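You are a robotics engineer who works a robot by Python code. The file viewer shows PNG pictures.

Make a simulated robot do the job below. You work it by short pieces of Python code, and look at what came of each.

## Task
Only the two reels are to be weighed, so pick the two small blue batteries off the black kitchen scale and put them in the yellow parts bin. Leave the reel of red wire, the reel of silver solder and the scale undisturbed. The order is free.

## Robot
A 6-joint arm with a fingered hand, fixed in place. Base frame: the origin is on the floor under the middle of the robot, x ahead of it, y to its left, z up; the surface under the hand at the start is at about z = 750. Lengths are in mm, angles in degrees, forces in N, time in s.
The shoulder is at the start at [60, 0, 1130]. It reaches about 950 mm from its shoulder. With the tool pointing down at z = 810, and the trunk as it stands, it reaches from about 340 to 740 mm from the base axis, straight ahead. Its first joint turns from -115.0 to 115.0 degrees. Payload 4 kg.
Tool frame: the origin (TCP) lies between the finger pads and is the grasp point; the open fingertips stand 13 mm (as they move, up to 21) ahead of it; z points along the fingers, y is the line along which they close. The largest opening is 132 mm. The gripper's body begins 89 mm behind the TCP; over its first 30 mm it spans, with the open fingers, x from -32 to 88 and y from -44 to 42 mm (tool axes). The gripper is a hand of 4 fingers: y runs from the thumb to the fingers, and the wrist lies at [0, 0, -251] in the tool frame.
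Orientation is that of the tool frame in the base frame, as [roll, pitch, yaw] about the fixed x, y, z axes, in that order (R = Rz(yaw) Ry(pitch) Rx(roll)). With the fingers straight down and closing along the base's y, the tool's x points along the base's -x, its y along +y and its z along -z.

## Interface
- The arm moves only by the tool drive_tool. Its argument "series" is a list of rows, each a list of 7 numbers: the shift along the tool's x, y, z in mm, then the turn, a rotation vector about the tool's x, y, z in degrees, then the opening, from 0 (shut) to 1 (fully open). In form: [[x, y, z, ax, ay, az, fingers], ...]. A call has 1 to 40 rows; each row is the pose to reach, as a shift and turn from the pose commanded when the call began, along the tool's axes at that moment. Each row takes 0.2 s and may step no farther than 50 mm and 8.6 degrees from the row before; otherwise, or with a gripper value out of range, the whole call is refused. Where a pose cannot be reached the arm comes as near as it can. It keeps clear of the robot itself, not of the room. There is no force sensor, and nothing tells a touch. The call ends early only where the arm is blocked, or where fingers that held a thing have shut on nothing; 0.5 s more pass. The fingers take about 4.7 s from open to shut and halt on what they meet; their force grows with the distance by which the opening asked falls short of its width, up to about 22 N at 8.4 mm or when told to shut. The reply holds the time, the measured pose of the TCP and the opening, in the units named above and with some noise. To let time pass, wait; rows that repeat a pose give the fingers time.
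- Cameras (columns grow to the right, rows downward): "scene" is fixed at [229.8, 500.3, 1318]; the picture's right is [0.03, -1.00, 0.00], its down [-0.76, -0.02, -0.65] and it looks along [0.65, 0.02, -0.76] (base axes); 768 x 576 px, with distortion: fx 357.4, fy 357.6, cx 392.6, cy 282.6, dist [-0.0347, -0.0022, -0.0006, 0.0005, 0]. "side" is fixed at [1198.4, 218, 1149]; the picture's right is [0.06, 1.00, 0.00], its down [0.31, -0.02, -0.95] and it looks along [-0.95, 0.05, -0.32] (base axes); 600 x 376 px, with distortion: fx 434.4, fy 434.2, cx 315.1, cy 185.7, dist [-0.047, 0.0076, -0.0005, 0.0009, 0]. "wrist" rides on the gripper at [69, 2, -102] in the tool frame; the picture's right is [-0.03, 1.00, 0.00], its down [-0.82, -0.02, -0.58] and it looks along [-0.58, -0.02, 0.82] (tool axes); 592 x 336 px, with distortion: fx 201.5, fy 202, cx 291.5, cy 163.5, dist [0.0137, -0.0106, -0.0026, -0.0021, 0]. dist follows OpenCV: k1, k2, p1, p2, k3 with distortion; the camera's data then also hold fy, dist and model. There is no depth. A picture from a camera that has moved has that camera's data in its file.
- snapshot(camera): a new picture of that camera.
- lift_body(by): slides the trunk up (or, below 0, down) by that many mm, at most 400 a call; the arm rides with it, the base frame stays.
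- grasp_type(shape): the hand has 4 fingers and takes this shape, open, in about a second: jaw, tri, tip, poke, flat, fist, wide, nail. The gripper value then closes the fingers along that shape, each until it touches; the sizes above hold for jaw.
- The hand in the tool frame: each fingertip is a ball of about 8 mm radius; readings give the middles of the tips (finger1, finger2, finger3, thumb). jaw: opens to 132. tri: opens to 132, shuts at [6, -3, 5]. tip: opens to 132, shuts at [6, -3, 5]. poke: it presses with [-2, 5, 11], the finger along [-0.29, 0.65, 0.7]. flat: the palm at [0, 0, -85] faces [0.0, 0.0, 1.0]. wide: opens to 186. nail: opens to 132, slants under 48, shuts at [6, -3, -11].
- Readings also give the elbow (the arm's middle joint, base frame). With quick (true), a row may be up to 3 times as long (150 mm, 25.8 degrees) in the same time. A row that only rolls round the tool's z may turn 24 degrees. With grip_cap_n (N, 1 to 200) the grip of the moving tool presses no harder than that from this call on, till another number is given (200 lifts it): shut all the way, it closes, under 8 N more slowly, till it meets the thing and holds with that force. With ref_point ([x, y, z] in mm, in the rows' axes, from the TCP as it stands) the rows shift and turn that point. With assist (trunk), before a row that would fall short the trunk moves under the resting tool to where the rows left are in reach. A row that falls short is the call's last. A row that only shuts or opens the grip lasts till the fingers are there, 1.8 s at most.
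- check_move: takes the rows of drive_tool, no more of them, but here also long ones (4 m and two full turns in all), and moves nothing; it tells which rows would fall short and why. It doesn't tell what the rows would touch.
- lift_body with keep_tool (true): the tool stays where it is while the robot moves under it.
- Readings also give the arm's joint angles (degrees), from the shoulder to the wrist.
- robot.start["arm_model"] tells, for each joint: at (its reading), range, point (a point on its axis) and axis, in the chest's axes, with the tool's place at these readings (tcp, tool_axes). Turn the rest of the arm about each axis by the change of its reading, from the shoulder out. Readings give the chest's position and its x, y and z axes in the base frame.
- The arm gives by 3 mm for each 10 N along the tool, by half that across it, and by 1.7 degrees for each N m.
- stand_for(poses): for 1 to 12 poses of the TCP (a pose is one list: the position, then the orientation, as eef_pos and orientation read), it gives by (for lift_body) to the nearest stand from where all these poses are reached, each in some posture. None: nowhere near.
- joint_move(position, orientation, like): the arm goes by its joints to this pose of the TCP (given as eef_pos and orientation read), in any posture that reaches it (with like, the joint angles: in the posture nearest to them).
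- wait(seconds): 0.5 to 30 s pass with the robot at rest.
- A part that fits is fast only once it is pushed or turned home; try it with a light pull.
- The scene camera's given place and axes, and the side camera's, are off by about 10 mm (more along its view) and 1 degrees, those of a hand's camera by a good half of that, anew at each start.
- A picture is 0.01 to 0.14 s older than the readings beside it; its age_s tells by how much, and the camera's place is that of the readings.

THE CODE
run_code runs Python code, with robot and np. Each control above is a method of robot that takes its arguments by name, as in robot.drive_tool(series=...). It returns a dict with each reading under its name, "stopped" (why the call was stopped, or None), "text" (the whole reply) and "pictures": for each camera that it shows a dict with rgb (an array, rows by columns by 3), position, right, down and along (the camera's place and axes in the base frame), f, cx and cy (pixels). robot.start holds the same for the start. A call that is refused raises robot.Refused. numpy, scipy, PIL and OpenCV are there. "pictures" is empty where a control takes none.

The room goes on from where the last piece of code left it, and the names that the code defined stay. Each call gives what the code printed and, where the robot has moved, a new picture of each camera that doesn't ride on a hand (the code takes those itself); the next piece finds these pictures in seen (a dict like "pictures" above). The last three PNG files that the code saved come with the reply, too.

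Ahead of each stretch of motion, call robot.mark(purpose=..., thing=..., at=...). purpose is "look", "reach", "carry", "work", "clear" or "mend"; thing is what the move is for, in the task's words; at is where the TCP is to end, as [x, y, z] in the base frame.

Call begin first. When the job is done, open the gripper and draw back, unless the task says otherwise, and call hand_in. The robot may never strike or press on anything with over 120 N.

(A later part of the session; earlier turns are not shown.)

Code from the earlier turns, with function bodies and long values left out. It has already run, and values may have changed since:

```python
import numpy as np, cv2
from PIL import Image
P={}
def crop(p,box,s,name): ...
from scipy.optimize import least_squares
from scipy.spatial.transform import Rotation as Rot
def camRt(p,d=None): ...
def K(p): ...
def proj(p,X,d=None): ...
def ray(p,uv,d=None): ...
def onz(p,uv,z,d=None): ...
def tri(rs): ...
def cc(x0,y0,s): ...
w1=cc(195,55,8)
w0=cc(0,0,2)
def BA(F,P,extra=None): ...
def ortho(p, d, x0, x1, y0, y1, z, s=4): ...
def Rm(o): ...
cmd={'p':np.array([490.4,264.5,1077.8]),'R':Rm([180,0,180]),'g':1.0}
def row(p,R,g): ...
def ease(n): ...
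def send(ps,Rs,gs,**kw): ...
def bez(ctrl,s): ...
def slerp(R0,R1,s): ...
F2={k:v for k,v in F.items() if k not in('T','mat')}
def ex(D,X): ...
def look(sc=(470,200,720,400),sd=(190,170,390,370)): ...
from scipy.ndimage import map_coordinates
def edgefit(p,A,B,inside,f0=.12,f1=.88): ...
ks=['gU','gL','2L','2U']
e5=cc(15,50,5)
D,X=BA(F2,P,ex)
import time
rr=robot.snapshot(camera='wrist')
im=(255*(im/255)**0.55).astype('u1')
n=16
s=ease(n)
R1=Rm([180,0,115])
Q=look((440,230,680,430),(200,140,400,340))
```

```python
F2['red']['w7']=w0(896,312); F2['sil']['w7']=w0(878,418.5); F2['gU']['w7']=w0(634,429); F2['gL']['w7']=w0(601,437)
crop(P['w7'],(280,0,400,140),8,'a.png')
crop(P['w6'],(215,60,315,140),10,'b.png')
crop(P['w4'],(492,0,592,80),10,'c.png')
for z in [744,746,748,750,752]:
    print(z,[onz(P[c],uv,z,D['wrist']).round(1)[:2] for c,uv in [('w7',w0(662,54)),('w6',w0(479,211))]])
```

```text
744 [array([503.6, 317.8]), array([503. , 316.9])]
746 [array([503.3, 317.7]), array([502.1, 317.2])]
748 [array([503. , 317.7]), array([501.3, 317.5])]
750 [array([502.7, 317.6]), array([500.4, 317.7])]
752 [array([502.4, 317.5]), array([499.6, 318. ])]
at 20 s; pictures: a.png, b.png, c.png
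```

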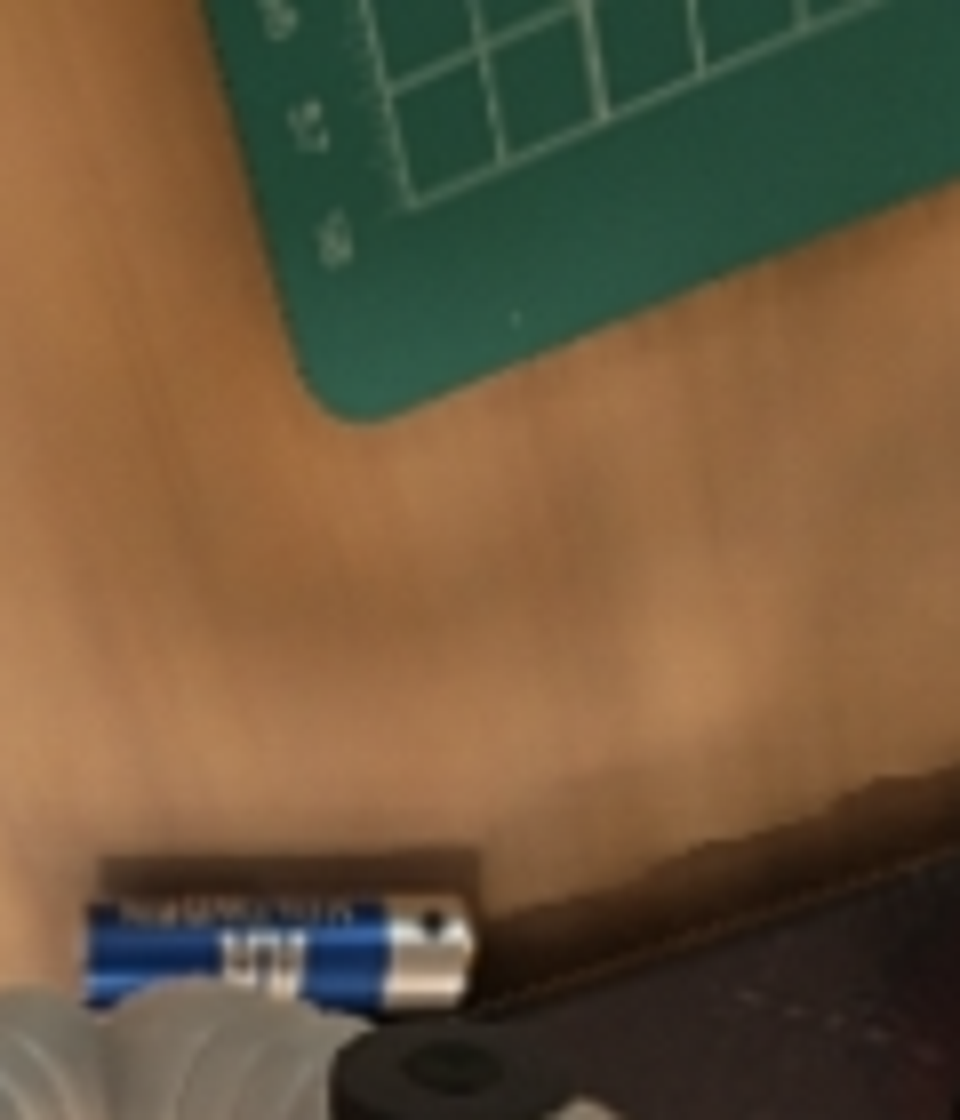

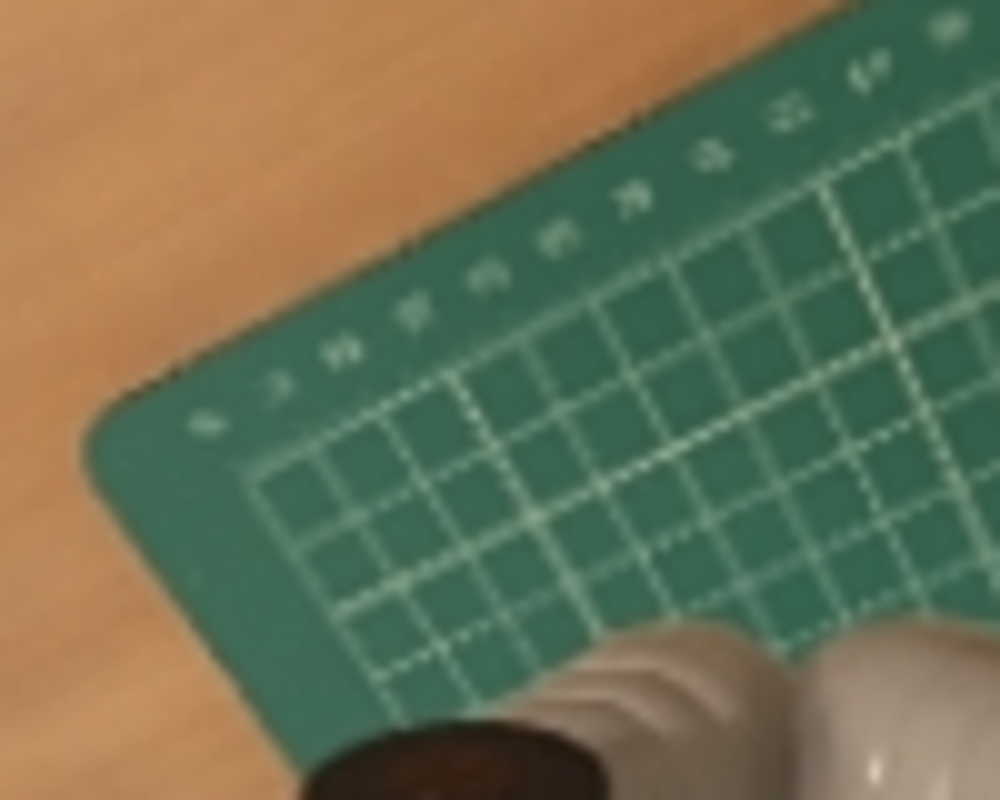

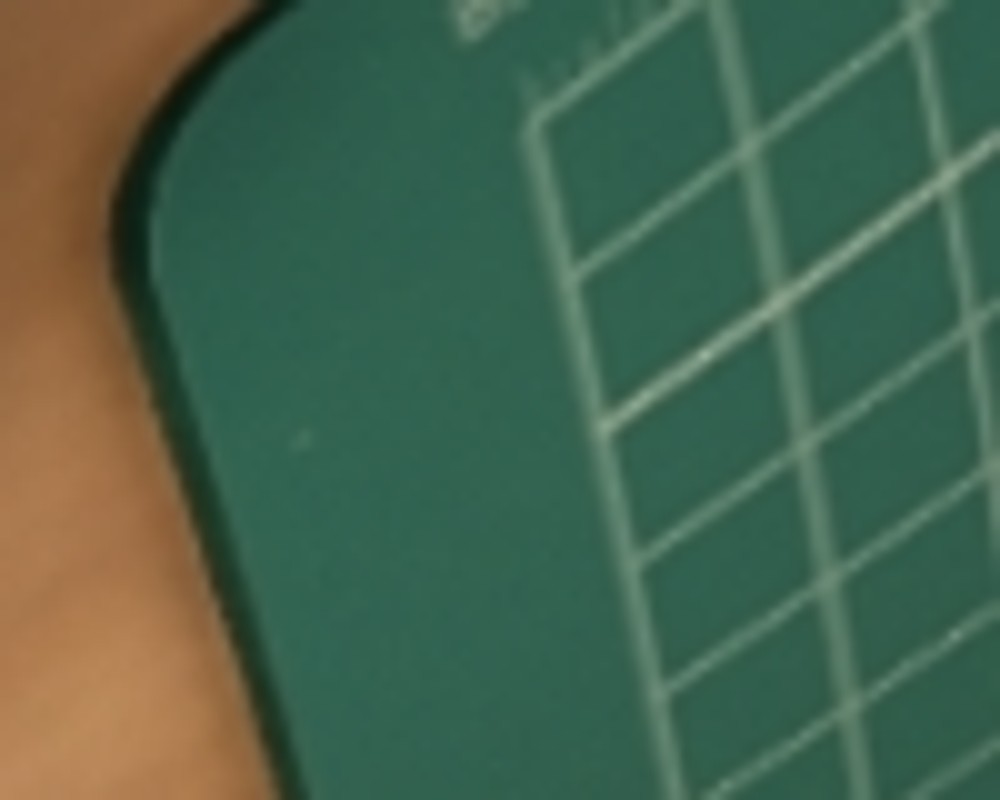

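```python
e7=cc(280,0,8); e6=cc(215,60,10); e4=cc(492,0,10); eb=cc(150,75,15)
F2['g00']={'w7':e7(412,207),'w6':e6(250,479),'w4':e4(532,126),'wrist':w1(1000,148)}
F2['g02']={'w7':e7(603,119),'w6':e6(337,614),'w4':e4(602,432),'wrist':w1(1058,207)}
F2['g11']={'w7':e7(483,50),'w6':e6(360,518),'w4':e4(749,150)}
F2['g03']={'w7':e7(702,74),'w6':e6(381,678),'w4':e4(634,570)}
F2['plus']={'w7':e7(433,921),'w5':eb(489,722)}
def BA2(F,P,extra,D0):
    names=list(F); cams=['scene','side','wrist']; ws=sorted({c for o in F.values() for c in o if c[0]=='w'})
    X0={k:tri([ray(P[c],uv,D0['wrist' if c[0]=='w' else c]) for c,uv in o.items()]) for k,o in F.items()}
    sig={'scene':[6,6,10,.6,.6,.6],'side':[6,6,10,.6,.6,.6],'wrist':[3.5,3.5,5,.35,.35,.35]}
    o=18+6*len(ws)
    def un(x): return {c:x[6*i:6*i+6] for i,c in enumerate(cams)},{c:x[18+6*i:24+6*i] for i,c in enumerate(ws)},{k:x[o+3*i:o+3+3*i] for i,k in enumerate(names)}
    def res(x):
        D,W,X=un(x); r=[]
        for c in cams: r+=list(D[c]/sig[c])
        for c in ws: r+=list(W[c]/[.4,.4,.4,.08,.08,.08])
        for c in ['scene','side']+ws:
            kk=[k for k in names if c in F[k]]
            r+=list(((proj(P[c],[X[k] for k in kk],D['wrist']+W[c] if c[0]=='w' else D[c])-np.array([F[k][c] for k in kk]))/0.35).ravel())
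        for grp in (['gU','gL','2L','2U'],['g00','g02','g11','g03']):
            zs=[X[k][2] for k in grp]; r+=list((np.array(zs)-np.mean(zs))/0.2)
        return np.array(r+extra(D,X))
    s=least_squares(res,np.concatenate([D0[c] for c in cams]+[np.zeros(6*len(ws))]+[X0[k] for k in names]),loss='soft_l1',f_scale=2)
    D,W,X=un(s.x); SD,_,SX=un(np.sqrt(np.diag(np.linalg.inv(s.jac.T@s.jac))))
    print('cost',s.cost)
    for c in cams: print(c,D[c].round(2),SD[c].round(2))
    for c in ws: print(c,W[c].round(2))
    for k in names: print(k,X[k].round(1),SX[k].round(1))
    return D,W,X
D,W,X=BA2(F2,P,ex,D)
print('grid',np.linalg.norm(X['g03']-X['g00'])/3)
def gam(im): return (255*(im/255.)**0.6).astype('u1')
zb=X['g00'][2]-2.5+7.1
Image.fromarray(gam(np.hstack([ortho(P['w7'],D['wrist']+W['w7'],480,580,190,290,zb,5),ortho(P['w6'],D['wrist']+W['w6'],480,580,190,290,zb,5),ortho(Q['scene'],D['scene'],480,580,190,290,zb,5)]))).save('a.png')
Image.fromarray(gam(np.hstack([ortho(P[c],D['wrist']+W[c],480,580,190,290,X['gU'][2],5) for c in ['w7','w4','w2']]))).save('b.png')
```

```text
cost 51.751476680317865
scene [ 5.99 -4.4  11.11 -0.36  0.27  0.03] [2.33 2.72 2.46 0.26 0.21 0.17]
side [ 1.   -1.86 -6.82  0.24  0.94  0.57] [2.47 3.28 2.4  0.25 0.19 0.19]
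wrist [-2.3  -4.1  -4.78 -0.1  -0.01  0.63] [0.38 0.56 0.77 0.13 0.11 0.13]
w2 [-0.01 -0.1  -0.74 -0.01 -0.02  0.04]
w3 [ 0.21  0.1   0.18  0.   -0.03  0.02]
w4 [-0.18 -0.83  0.06 -0.07  0.01  0.06]
w5 [ 0.27 -0.02  0.06 -0.02  0.02 -0.02]
w6 [-0.22  0.13 -0.02  0.02  0.04  0.02]
w7 [ 0.11  0.24  0.04 -0.01 -0.02 -0.09]
wrist [ 0.16  0.26  0.16  0.09 -0.03 -0.01]
red [641.2 275.5 801.7] [0.8 0.5 0.9]
sil [702.1 215.2 793. ] [0.8 0.5 0.9]
gU [592.4 124.2 766.9] [0.6 0.5 0.9]
gL [575.1 107.3 767. ] [0.6 0.6 1. ]
2L [532.3 150.1 767. ] [0.6 0.5 0.9]
2U [549.3 167.4 767. ] [0.6 0.5 0.9]
Ac [582.4 184.8 774.6] [0.7 0.6 1. ]
Bc [626.6 115.7 774.6] [0.8 0.7 1. ]
bin1 [463.3 476.  828.2] [0.7 0.9 1.3]
bin2 [378.1 424.7 827.8] [0.6 0.7 1.4]
bin3 [299.4 557.7 828.3] [1.1 1.4 1.5]
bin4 [384.5 607.5 829.3] [0.9 1.5 1.3]
pcb1 [821.4 130.1 757.9] [3.9 1.3 2.9]
pcb2 [862.2 167.3 757.3] [3.9 1.1 2.8]
pcb3 [806.9 224.5 755.7] [3.3 1.  2.7]
g00 [502.3 318.6 752.7] [0.5 0.4 1. ]
g02 [516.3 332.8 752.7] [0.5 0.4 1. ]
g11 [502.3 332.5 752.8] [0.5 0.4 1. ]
g03 [523.4 339.9 752.7] [0.5 0.4 1. ]
plus [541.2 255.6 761.3] [1.3 0.9 2.8]
grid 10.00403492122307
at 20 s; pictures: a.png, b.png
```

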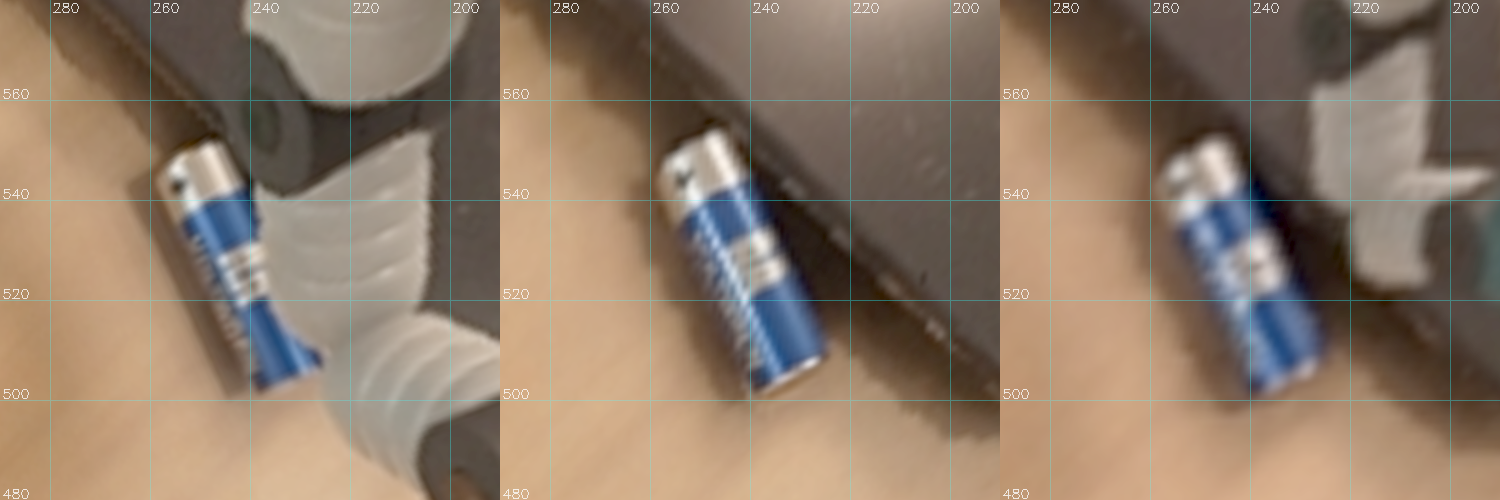

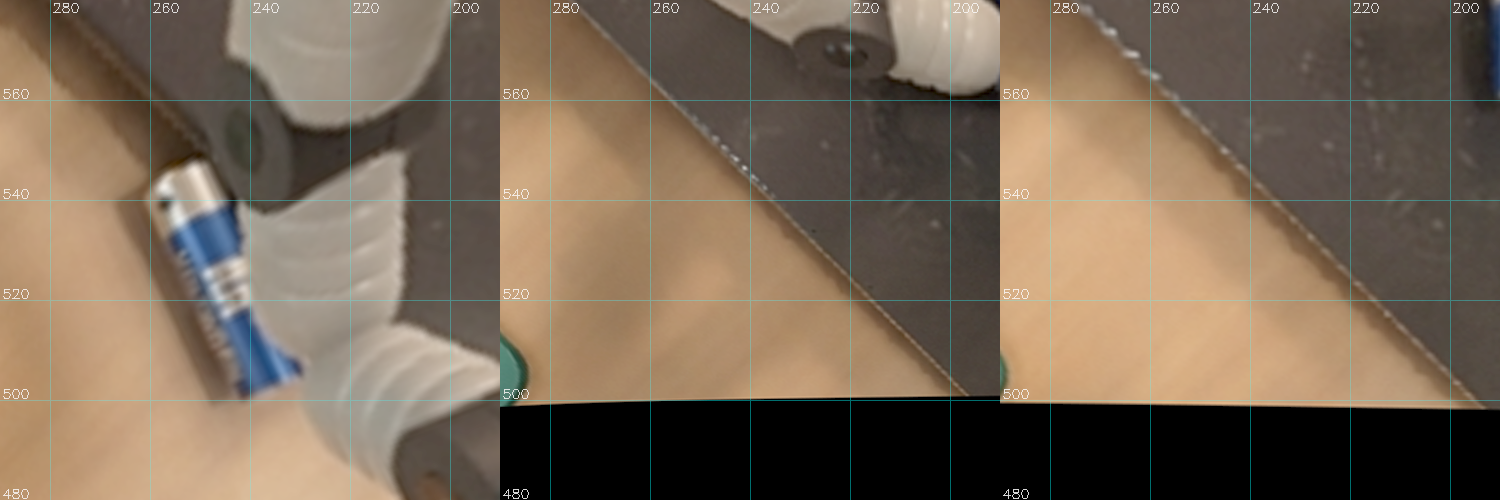

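```python
a_=np.array([np.cos(np.radians(25)),np.sin(np.radians(25)),0]); n_=np.array([-a_[1],a_[0],0]); C=np.array([526.8,242.3,0]); Z=np.array([0,0,1.])
off=np.array([0.1,0.5,0.6])  # measured minus commanded
def tcp_for(ph,ph0=np.radians(-38),press=1.5):
    return C-24.5*a_+(15.2*(ph-ph0)+15.2*np.sin(ph)+18)*n_+Z*(757.2+15.2*np.cos(ph)-press+3.5)-off
p0=tcp_for(np.radians(-38),press=0.5)
ps=list(bez([cmd['p'],p0+30*Z,p0],ease(9)))
ps+=[tcp_for(np.radians(d)) for d in np.linspace(-38,42,12)[1:]]
gs=[0.0]*len(ps)
hov=C+40*n_+802*Z
robot.mark(purpose='mend',thing='blue battery',at=[float(x) for x in hov])
up=list(bez([ps[-1],ps[-1]+25*Z,hov],ease(13))); ps+=up; gs+=[0,0]+list(np.linspace(0,0.48,12)[1:])
print(np.round(ps,1))
r=send(ps,[R1]*len(ps),gs)
Q=look((440,230,680,430),(220,160,420,340)); P['w8']=Q['wrist']
```

```text
[[502.9 240.  847.3]
 [502.6 239.9 840.1]
 [502.2 239.7 829.7]
 [501.7 239.6 817.3]
 [501.3 239.4 804.3]
 [501.  239.3 791.9]
 [500.9 239.3 781.5]
 [500.8 239.3 774.3]
 [500.8 239.3 771.6]
 [499.4 242.5 771.7]
 [497.8 245.8 772.5]
 [496.2 249.2 773.2]
 [494.6 252.6 773.6]
 [493.  256.1 773.8]
 [491.4 259.6 773.7]
 [489.7 263.1 773.4]
 [488.1 266.5 772.9]
 [486.6 269.8 772.1]
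 [485.1 273.1 771.1]
 [483.6 276.2 769.9]
 [483.6 276.2 770.7]
 [483.7 276.2 772.8]
 [484.1 276.3 776. ]
 [484.9 276.3 780. ]
 [486.5 276.5 784.5]
 [489.  276.7 788.9]
 [492.4 277.  792.8]
 [496.3 277.3 796. ]
 [500.4 277.7 798.4]
 [504.1 278.  800.1]
 [507.1 278.3 801.2]
 [509.2 278.5 801.8]
 [509.9 278.6 802. ]]
time_s: 27.2
eef_pos: [508.2, 278.6, 801.8]
orientation: [179.9, -0.2, 114.9]
width: 62.0
shape: jaw
fingertips: [[17.8, 38.5, 4.6], [-18.0, 38.7, 5.1], [-18.0, -38.8, 4.9], [18.0, -38.7, 5.2]]
joint angles: [-31.7, 58.9, 0.0, 92.7, 0.2, 28.3, 6.7]
elbow: [360.8, 186.4, 1299.1]
joints allow a turn about the tool's z of: [160.0, -180.0]
trunk travel left (down, up): [-837.0, 153.0]
chest position: [-0.7, -0.2, 1130.9]
chest axes: [[1.0, 0.0, 0.0], [0.0, 1.0, 0.0], [0.0, 0.0, 1.0]] 
stopped: None
at 27 s; pictures: scene, side, a.png, b.png, c.png
```

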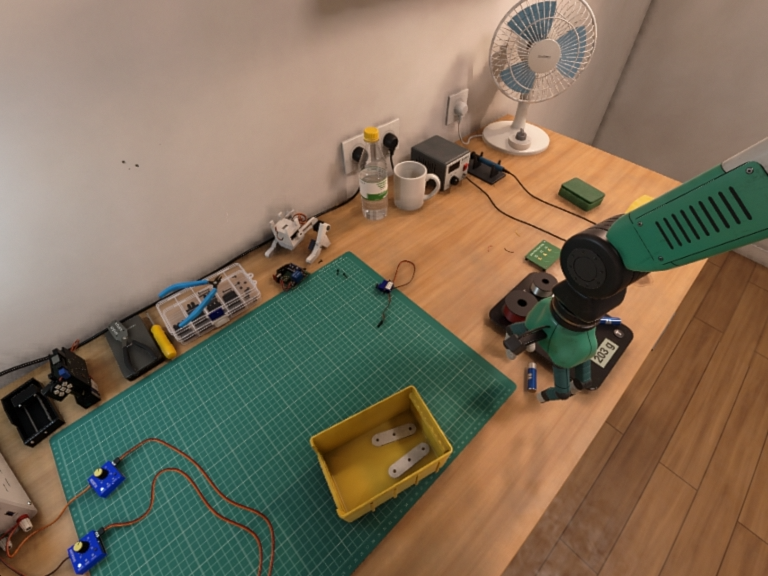

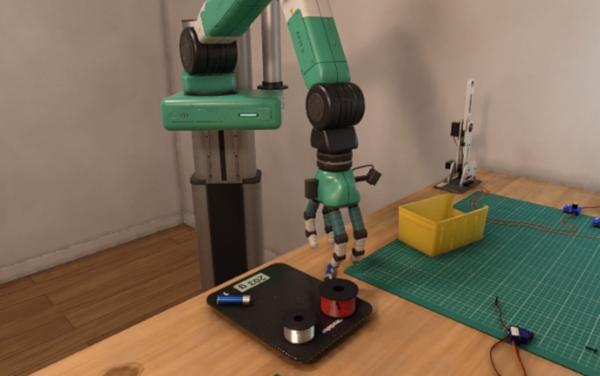

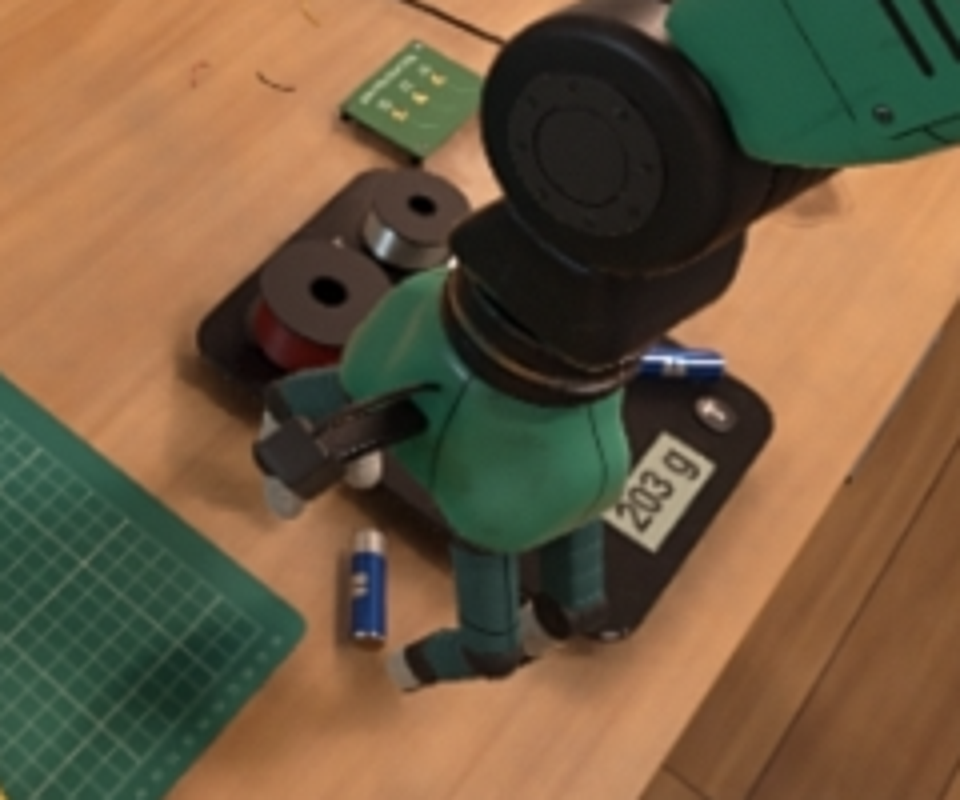

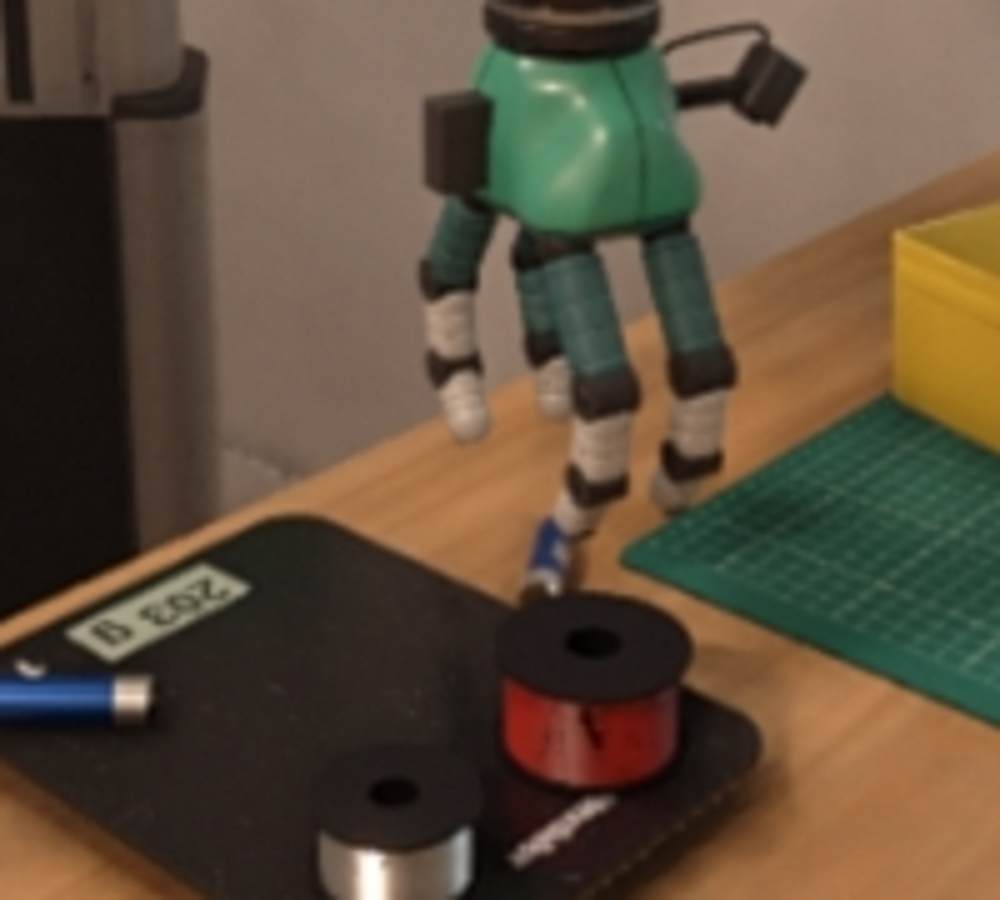

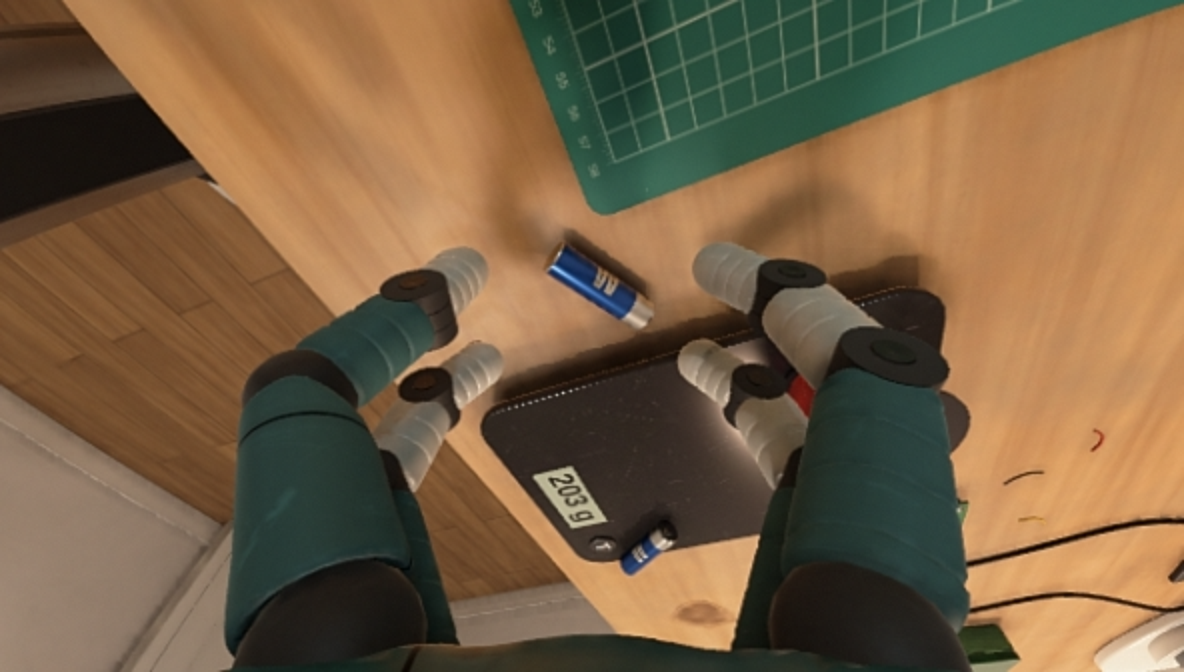

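```python
Q={c:robot.snapshot(camera=c)['pictures'][c] for c in ['scene','side','wrist']}; P['w9']=Q['wrist']
print('g00 check',onz(P['w9'],w0(615,162),752.7,D['wrist']),X['g00'])
Image.fromarray(gam(np.hstack([ortho(P['w8'],D['wrist'],470,580,220,320,757.2,5),ortho(P['w9'],D['wrist'],470,580,220,320,757.2,5),ortho(Q['scene'],D['scene'],470,580,220,320,757.2,5)]))).save('a.png')
crop(P['w9'],(230,100,390,200),8,'b.png')
crop(P['w9'],(255,225,365,300),10,'c.png')
```

```text
g00 check [501.68769498 318.37276499 752.7       ] [502.26188676 318.56014576 752.74882241]
at 27 s; pictures: a.png, b.png, c.png
```

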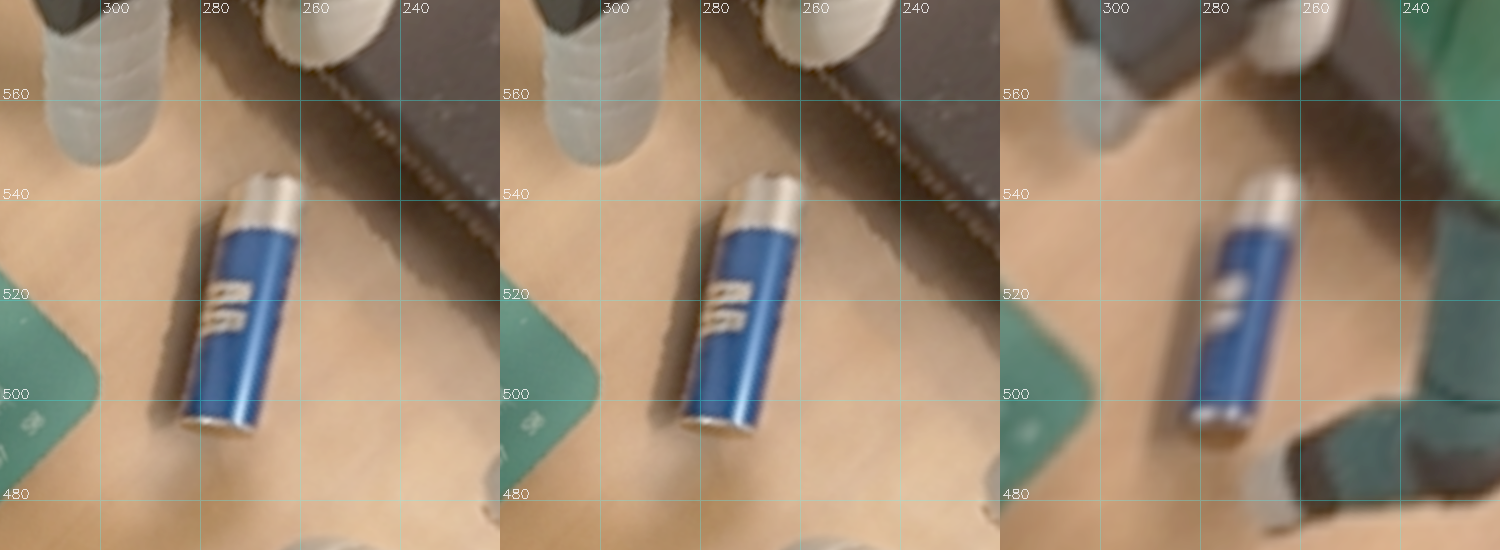

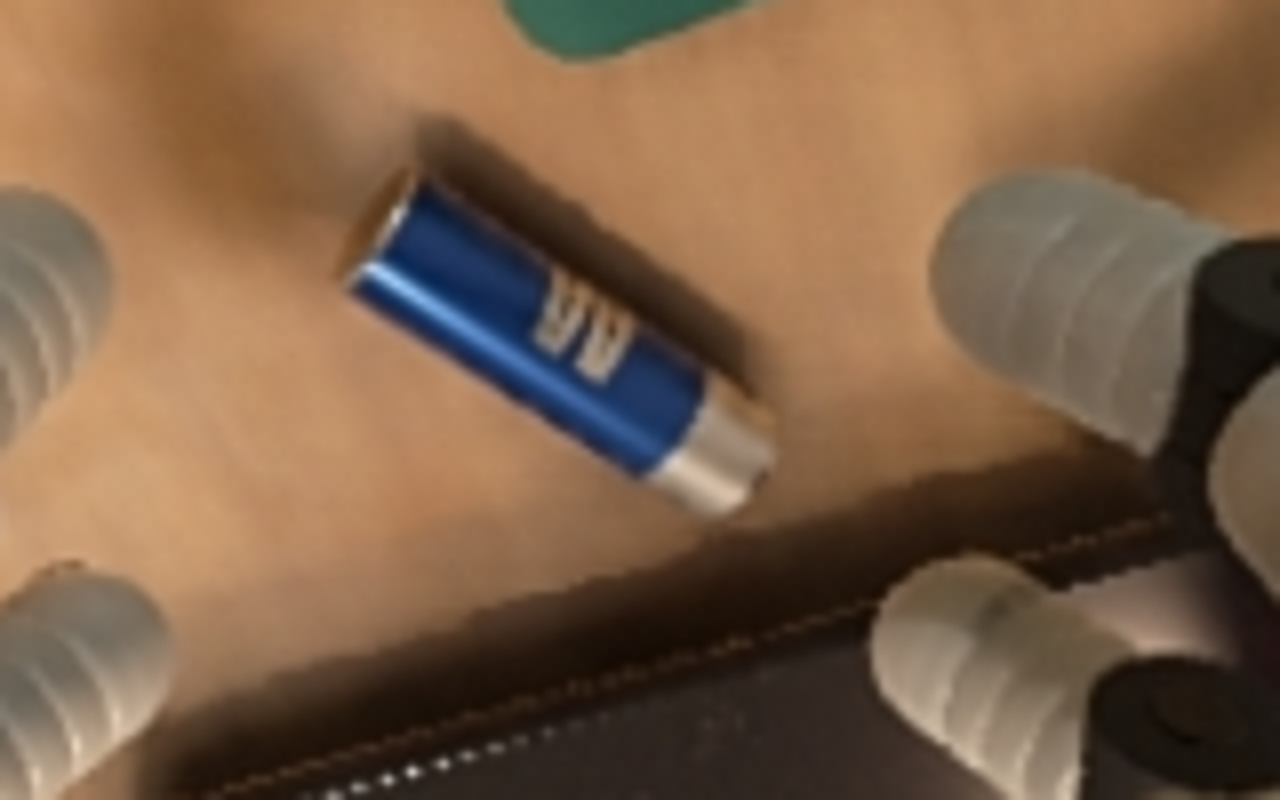

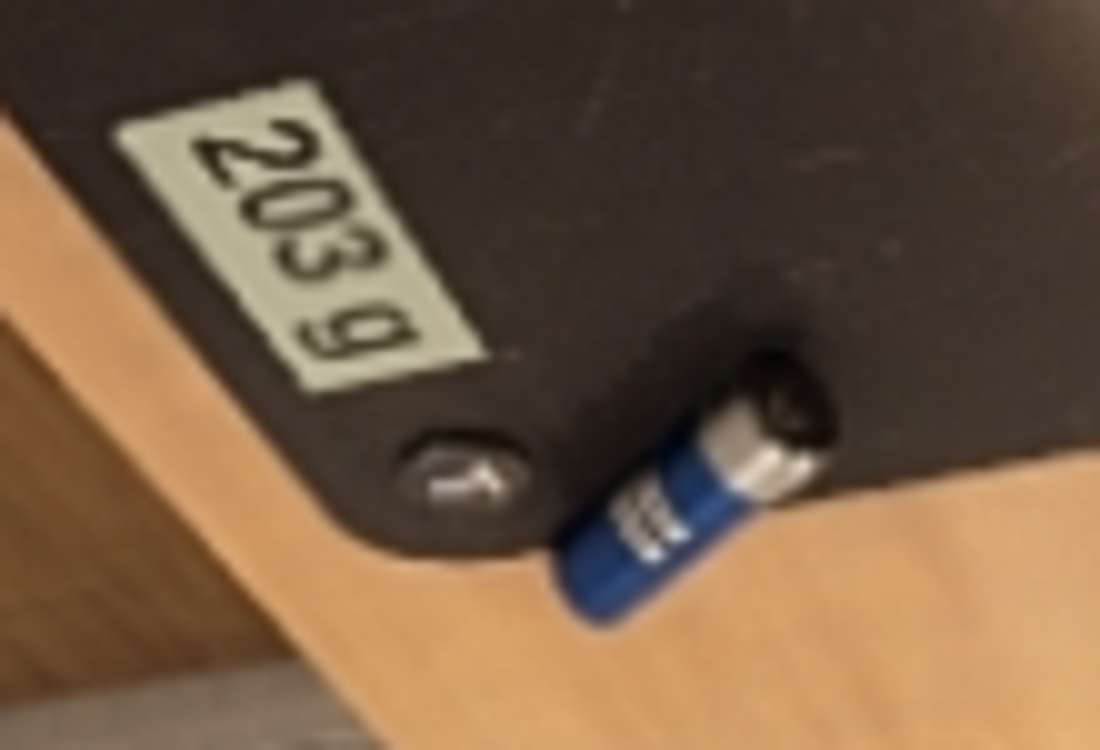

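```python
def tool_pt(p,uv,xplane,T,R):
    t,v=ray(p,uv,D['wrist']); t=R.T@(t-T); v=R.T@v; return t+v*(xplane-t[0])/v[0]
T=np.array(r['eef_pos']); Rr=Rm(r['orientation'])
for nm,uv,xp in [('f1 dist',w0(792,272),27),('f2 dist',w0(757,380),-9),('f1 knuckle',w0(892,351),28),('f3 dist',w0(427,384),-9)]: print(nm,tool_pt(P['w9'],uv,xp,T,Rr).round(1))
ang=-11.2; a_=np.array([np.cos(np.radians(ang)),np.sin(np.radians(ang)),0]); C=np.array([519.9,271.6,0])
R2=Rm([180,0,90+ang])@Rot.from_rotvec([0,6,0],degrees=True).as_matrix(); print(R2.round(3))
ref=np.array([-18,0,5.])
goal=C-4.5*a_+779*Z-R2@ref; print(goal)
assert R2[2,0]>0
robot.mark(purpose='mend',thing='blue battery',at=[float(x) for x in goal-20*Z])
n=8; s=ease(n)
r=send(bez([cmd['p'],goal+12*Z,goal],s),slerp(cmd['R'],R2,s),[0.48]*n)
Q=look((440,230,680,430),(220,160,420,340)); P['w10']=Q['wrist']
def tips(r):
    T=np.array(r['eef_pos']); Rr=Rm(r['orientation']); return T+np.array(r['fingertips'])@Rr.T
print(tips(r).round(1))
def overlay(p,r,x0,x1,y0,y1,z,s=8,d=None):
    im=gam(ortho(p,D['wrist'] if d is None else d,x0,x1,y0,y1,z,s)); t=tips(r)
    px=[(int((y1-q[1])*s),int((x1-q[0])*s)) for q in t]
    for q in px: cv2.circle(im,q,8*s,(255,0,0),1)
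    cv2.line(im,px[0],px[3],(255,0,0),1); cv2.line(im,px[1],px[2],(255,0,0),1); return im
Image.fromarray(overlay(Q['wrist'],r,460,580,230,330,757.2)).save('a.png')
```

```text
f1 dist [ 27.   51.4 -14.9]
f2 dist [ -9.   51.  -14.9]
f1 knuckle [ 28.   55.6 -47.6]
f3 dist [ -9.  -48.4 -15.3]
[[ 0.193  0.981  0.02 ]
 [ 0.976 -0.194  0.103]
 [ 0.105  0.    -0.995]]
[518.86125238 289.52183075 785.85412182]
time_s: 29.2
eef_pos: [519.0, 289.5, 787.4]
orientation: [179.9, -6.1, 78.7]
width: 62.7
shape: jaw
fingertips: [[17.8, 38.5, 4.6], [-18.0, 38.7, 5.1], [-17.5, -40.0, 4.5], [18.7, -39.5, 4.5]]
joint angles: [-30.1, 60.6, 0.0, 92.9, 11.8, 23.0, 30.6]
elbow: [369.0, 179.4, 1288.5]
joints allow a turn about the tool's z of: [140.0, -200.0]
trunk travel left (down, up): [-837.0, 153.0]
chest position: [-0.8, -0.2, 1130.9]
chest axes: [[1.0, 0.0, 0.0001], [0.0, 1.0, 0.0], [-0.0001, 0.0, 1.0]] 
stopped: None
[[560.3 299.8 784.8]
 [553.6 264.9 780.5]
 [476.5 280.7 781. ]
 [484.  315.9 784.8]]
at 29 s; pictures: scene, side, b.png, c.png, a.png
```

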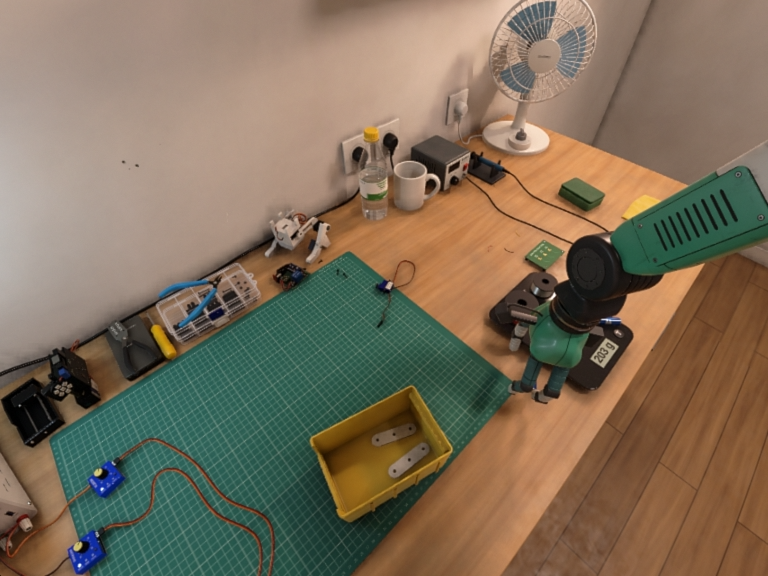

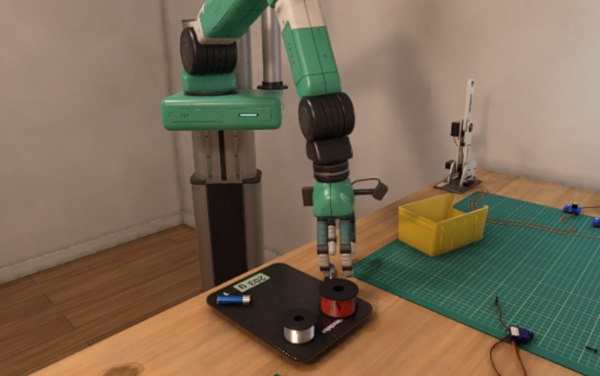

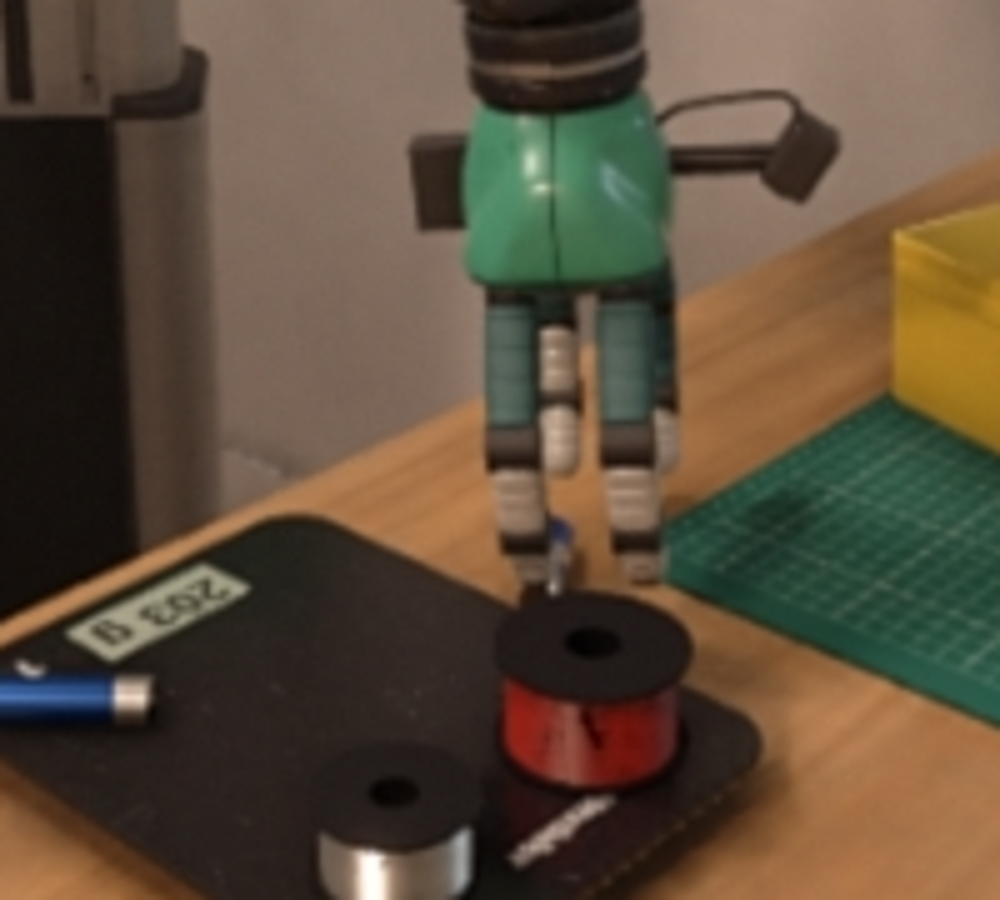

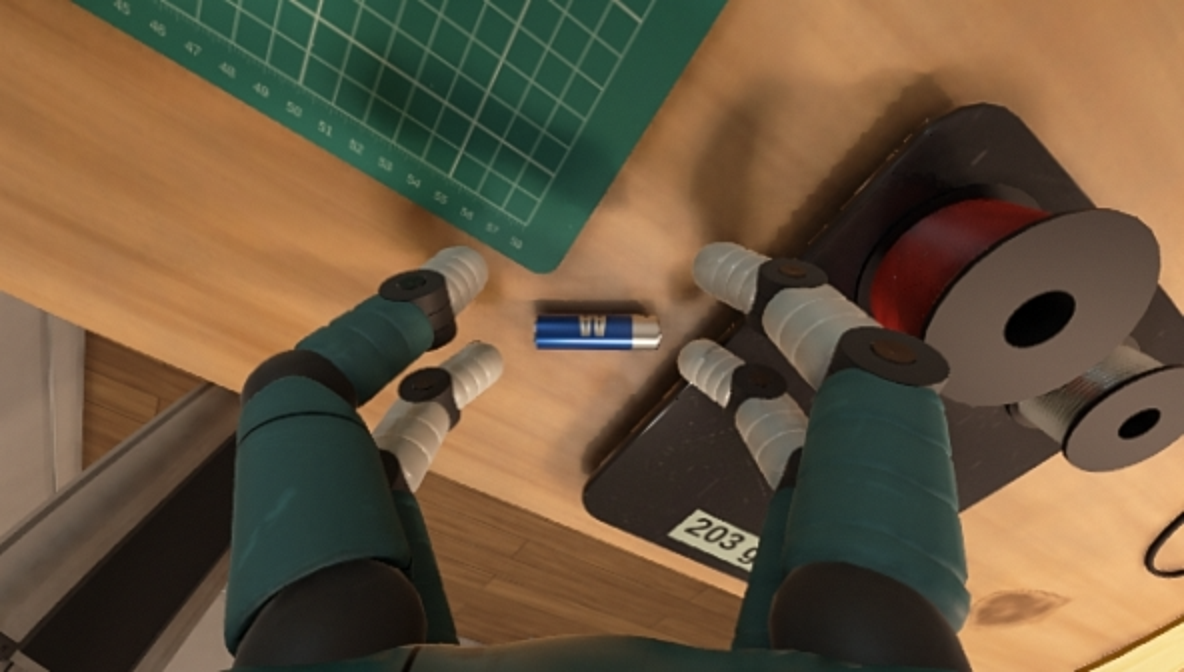

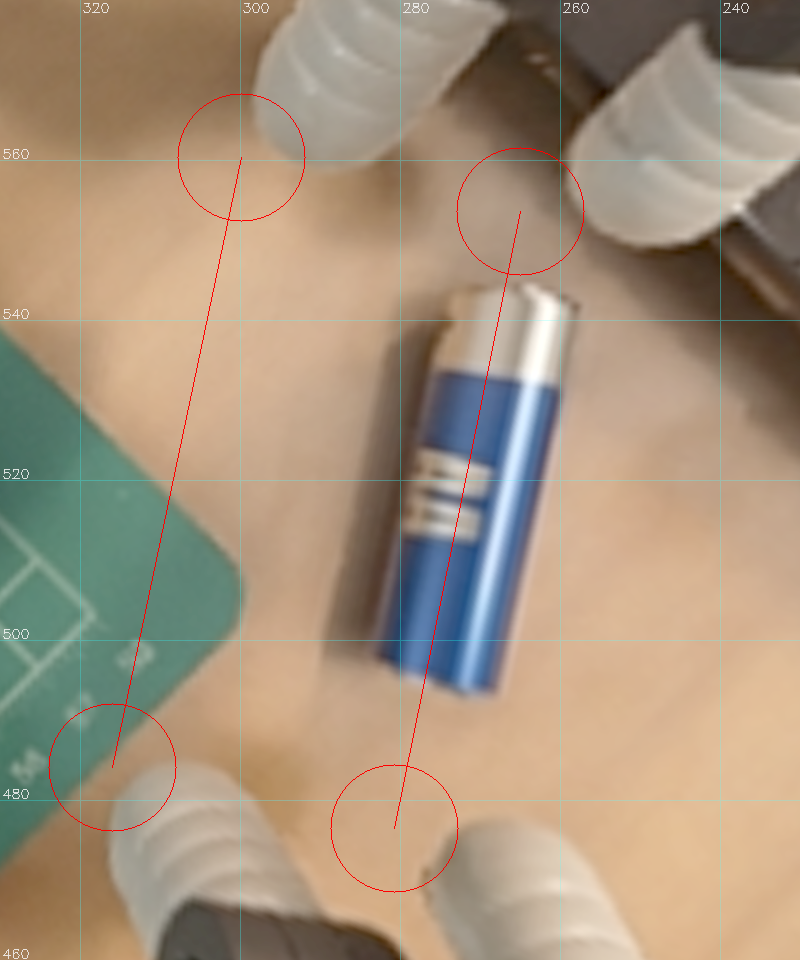

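```python
n_=np.array([-a_[1],a_[0],0]); g=cmd['p']-0.6*n_
st=[(0,2.5),(0.3,7),(0.8,11.5),(1.8,14.7),(3.5,17.3),(5.5,19.6),(7.2,21.2),(8,21.8)]
ps=[g-a*a_-z*Z for a,z in st]; ps+=[ps[-1]]
robot.mark(purpose='mend',thing='blue battery',at=[float(x) for x in ps[-1]])
r=send(ps,[R2]*len(ps),[0.48]*len(st)+[0.30],grip_cap_n=5)
Q=look((440,230,680,430),(220,160,420,340)); P['w11']=Q['wrist']; print(tips(r).round(1))
crop(Q['wrist'],(225,110,375,220),8,'a.png')
```

```text
time_s: 31.9
eef_pos: [512.0, 291.1, 765.6]
orientation: [180.0, -5.9, 78.9]
width: 42.2
shape: jaw
fingertips: [[18.6, 22.9, 3.1], [-17.5, 31.4, 4.7], [-18.3, -30.9, 4.2], [18.4, -26.4, 3.2]]
joint angles: [-30.8, 62.8, 0.0, 93.4, 12.8, 20.4, 30.0]
elbow: [372.3, 187.5, 1273.9]
joints allow a turn about the tool's z of: [140.0, -200.0]
trunk travel left (down, up): [-837.0, 153.0]
chest position: [-1.0, -0.3, 1131.0]
chest axes: [[1.0, 0.0, 0.0003], [0.0, 1.0, 0.0001], [-0.0003, -0.0001, 1.0]] 
stopped: None
[[538.1 305.2 764.4]
 [539.6 268.4 759.1]
 [478.3 279.6 759.5]
 [489.7 314.5 764.3]]
at 32 s; pictures: scene, side, b.png, c.png, a.png
```

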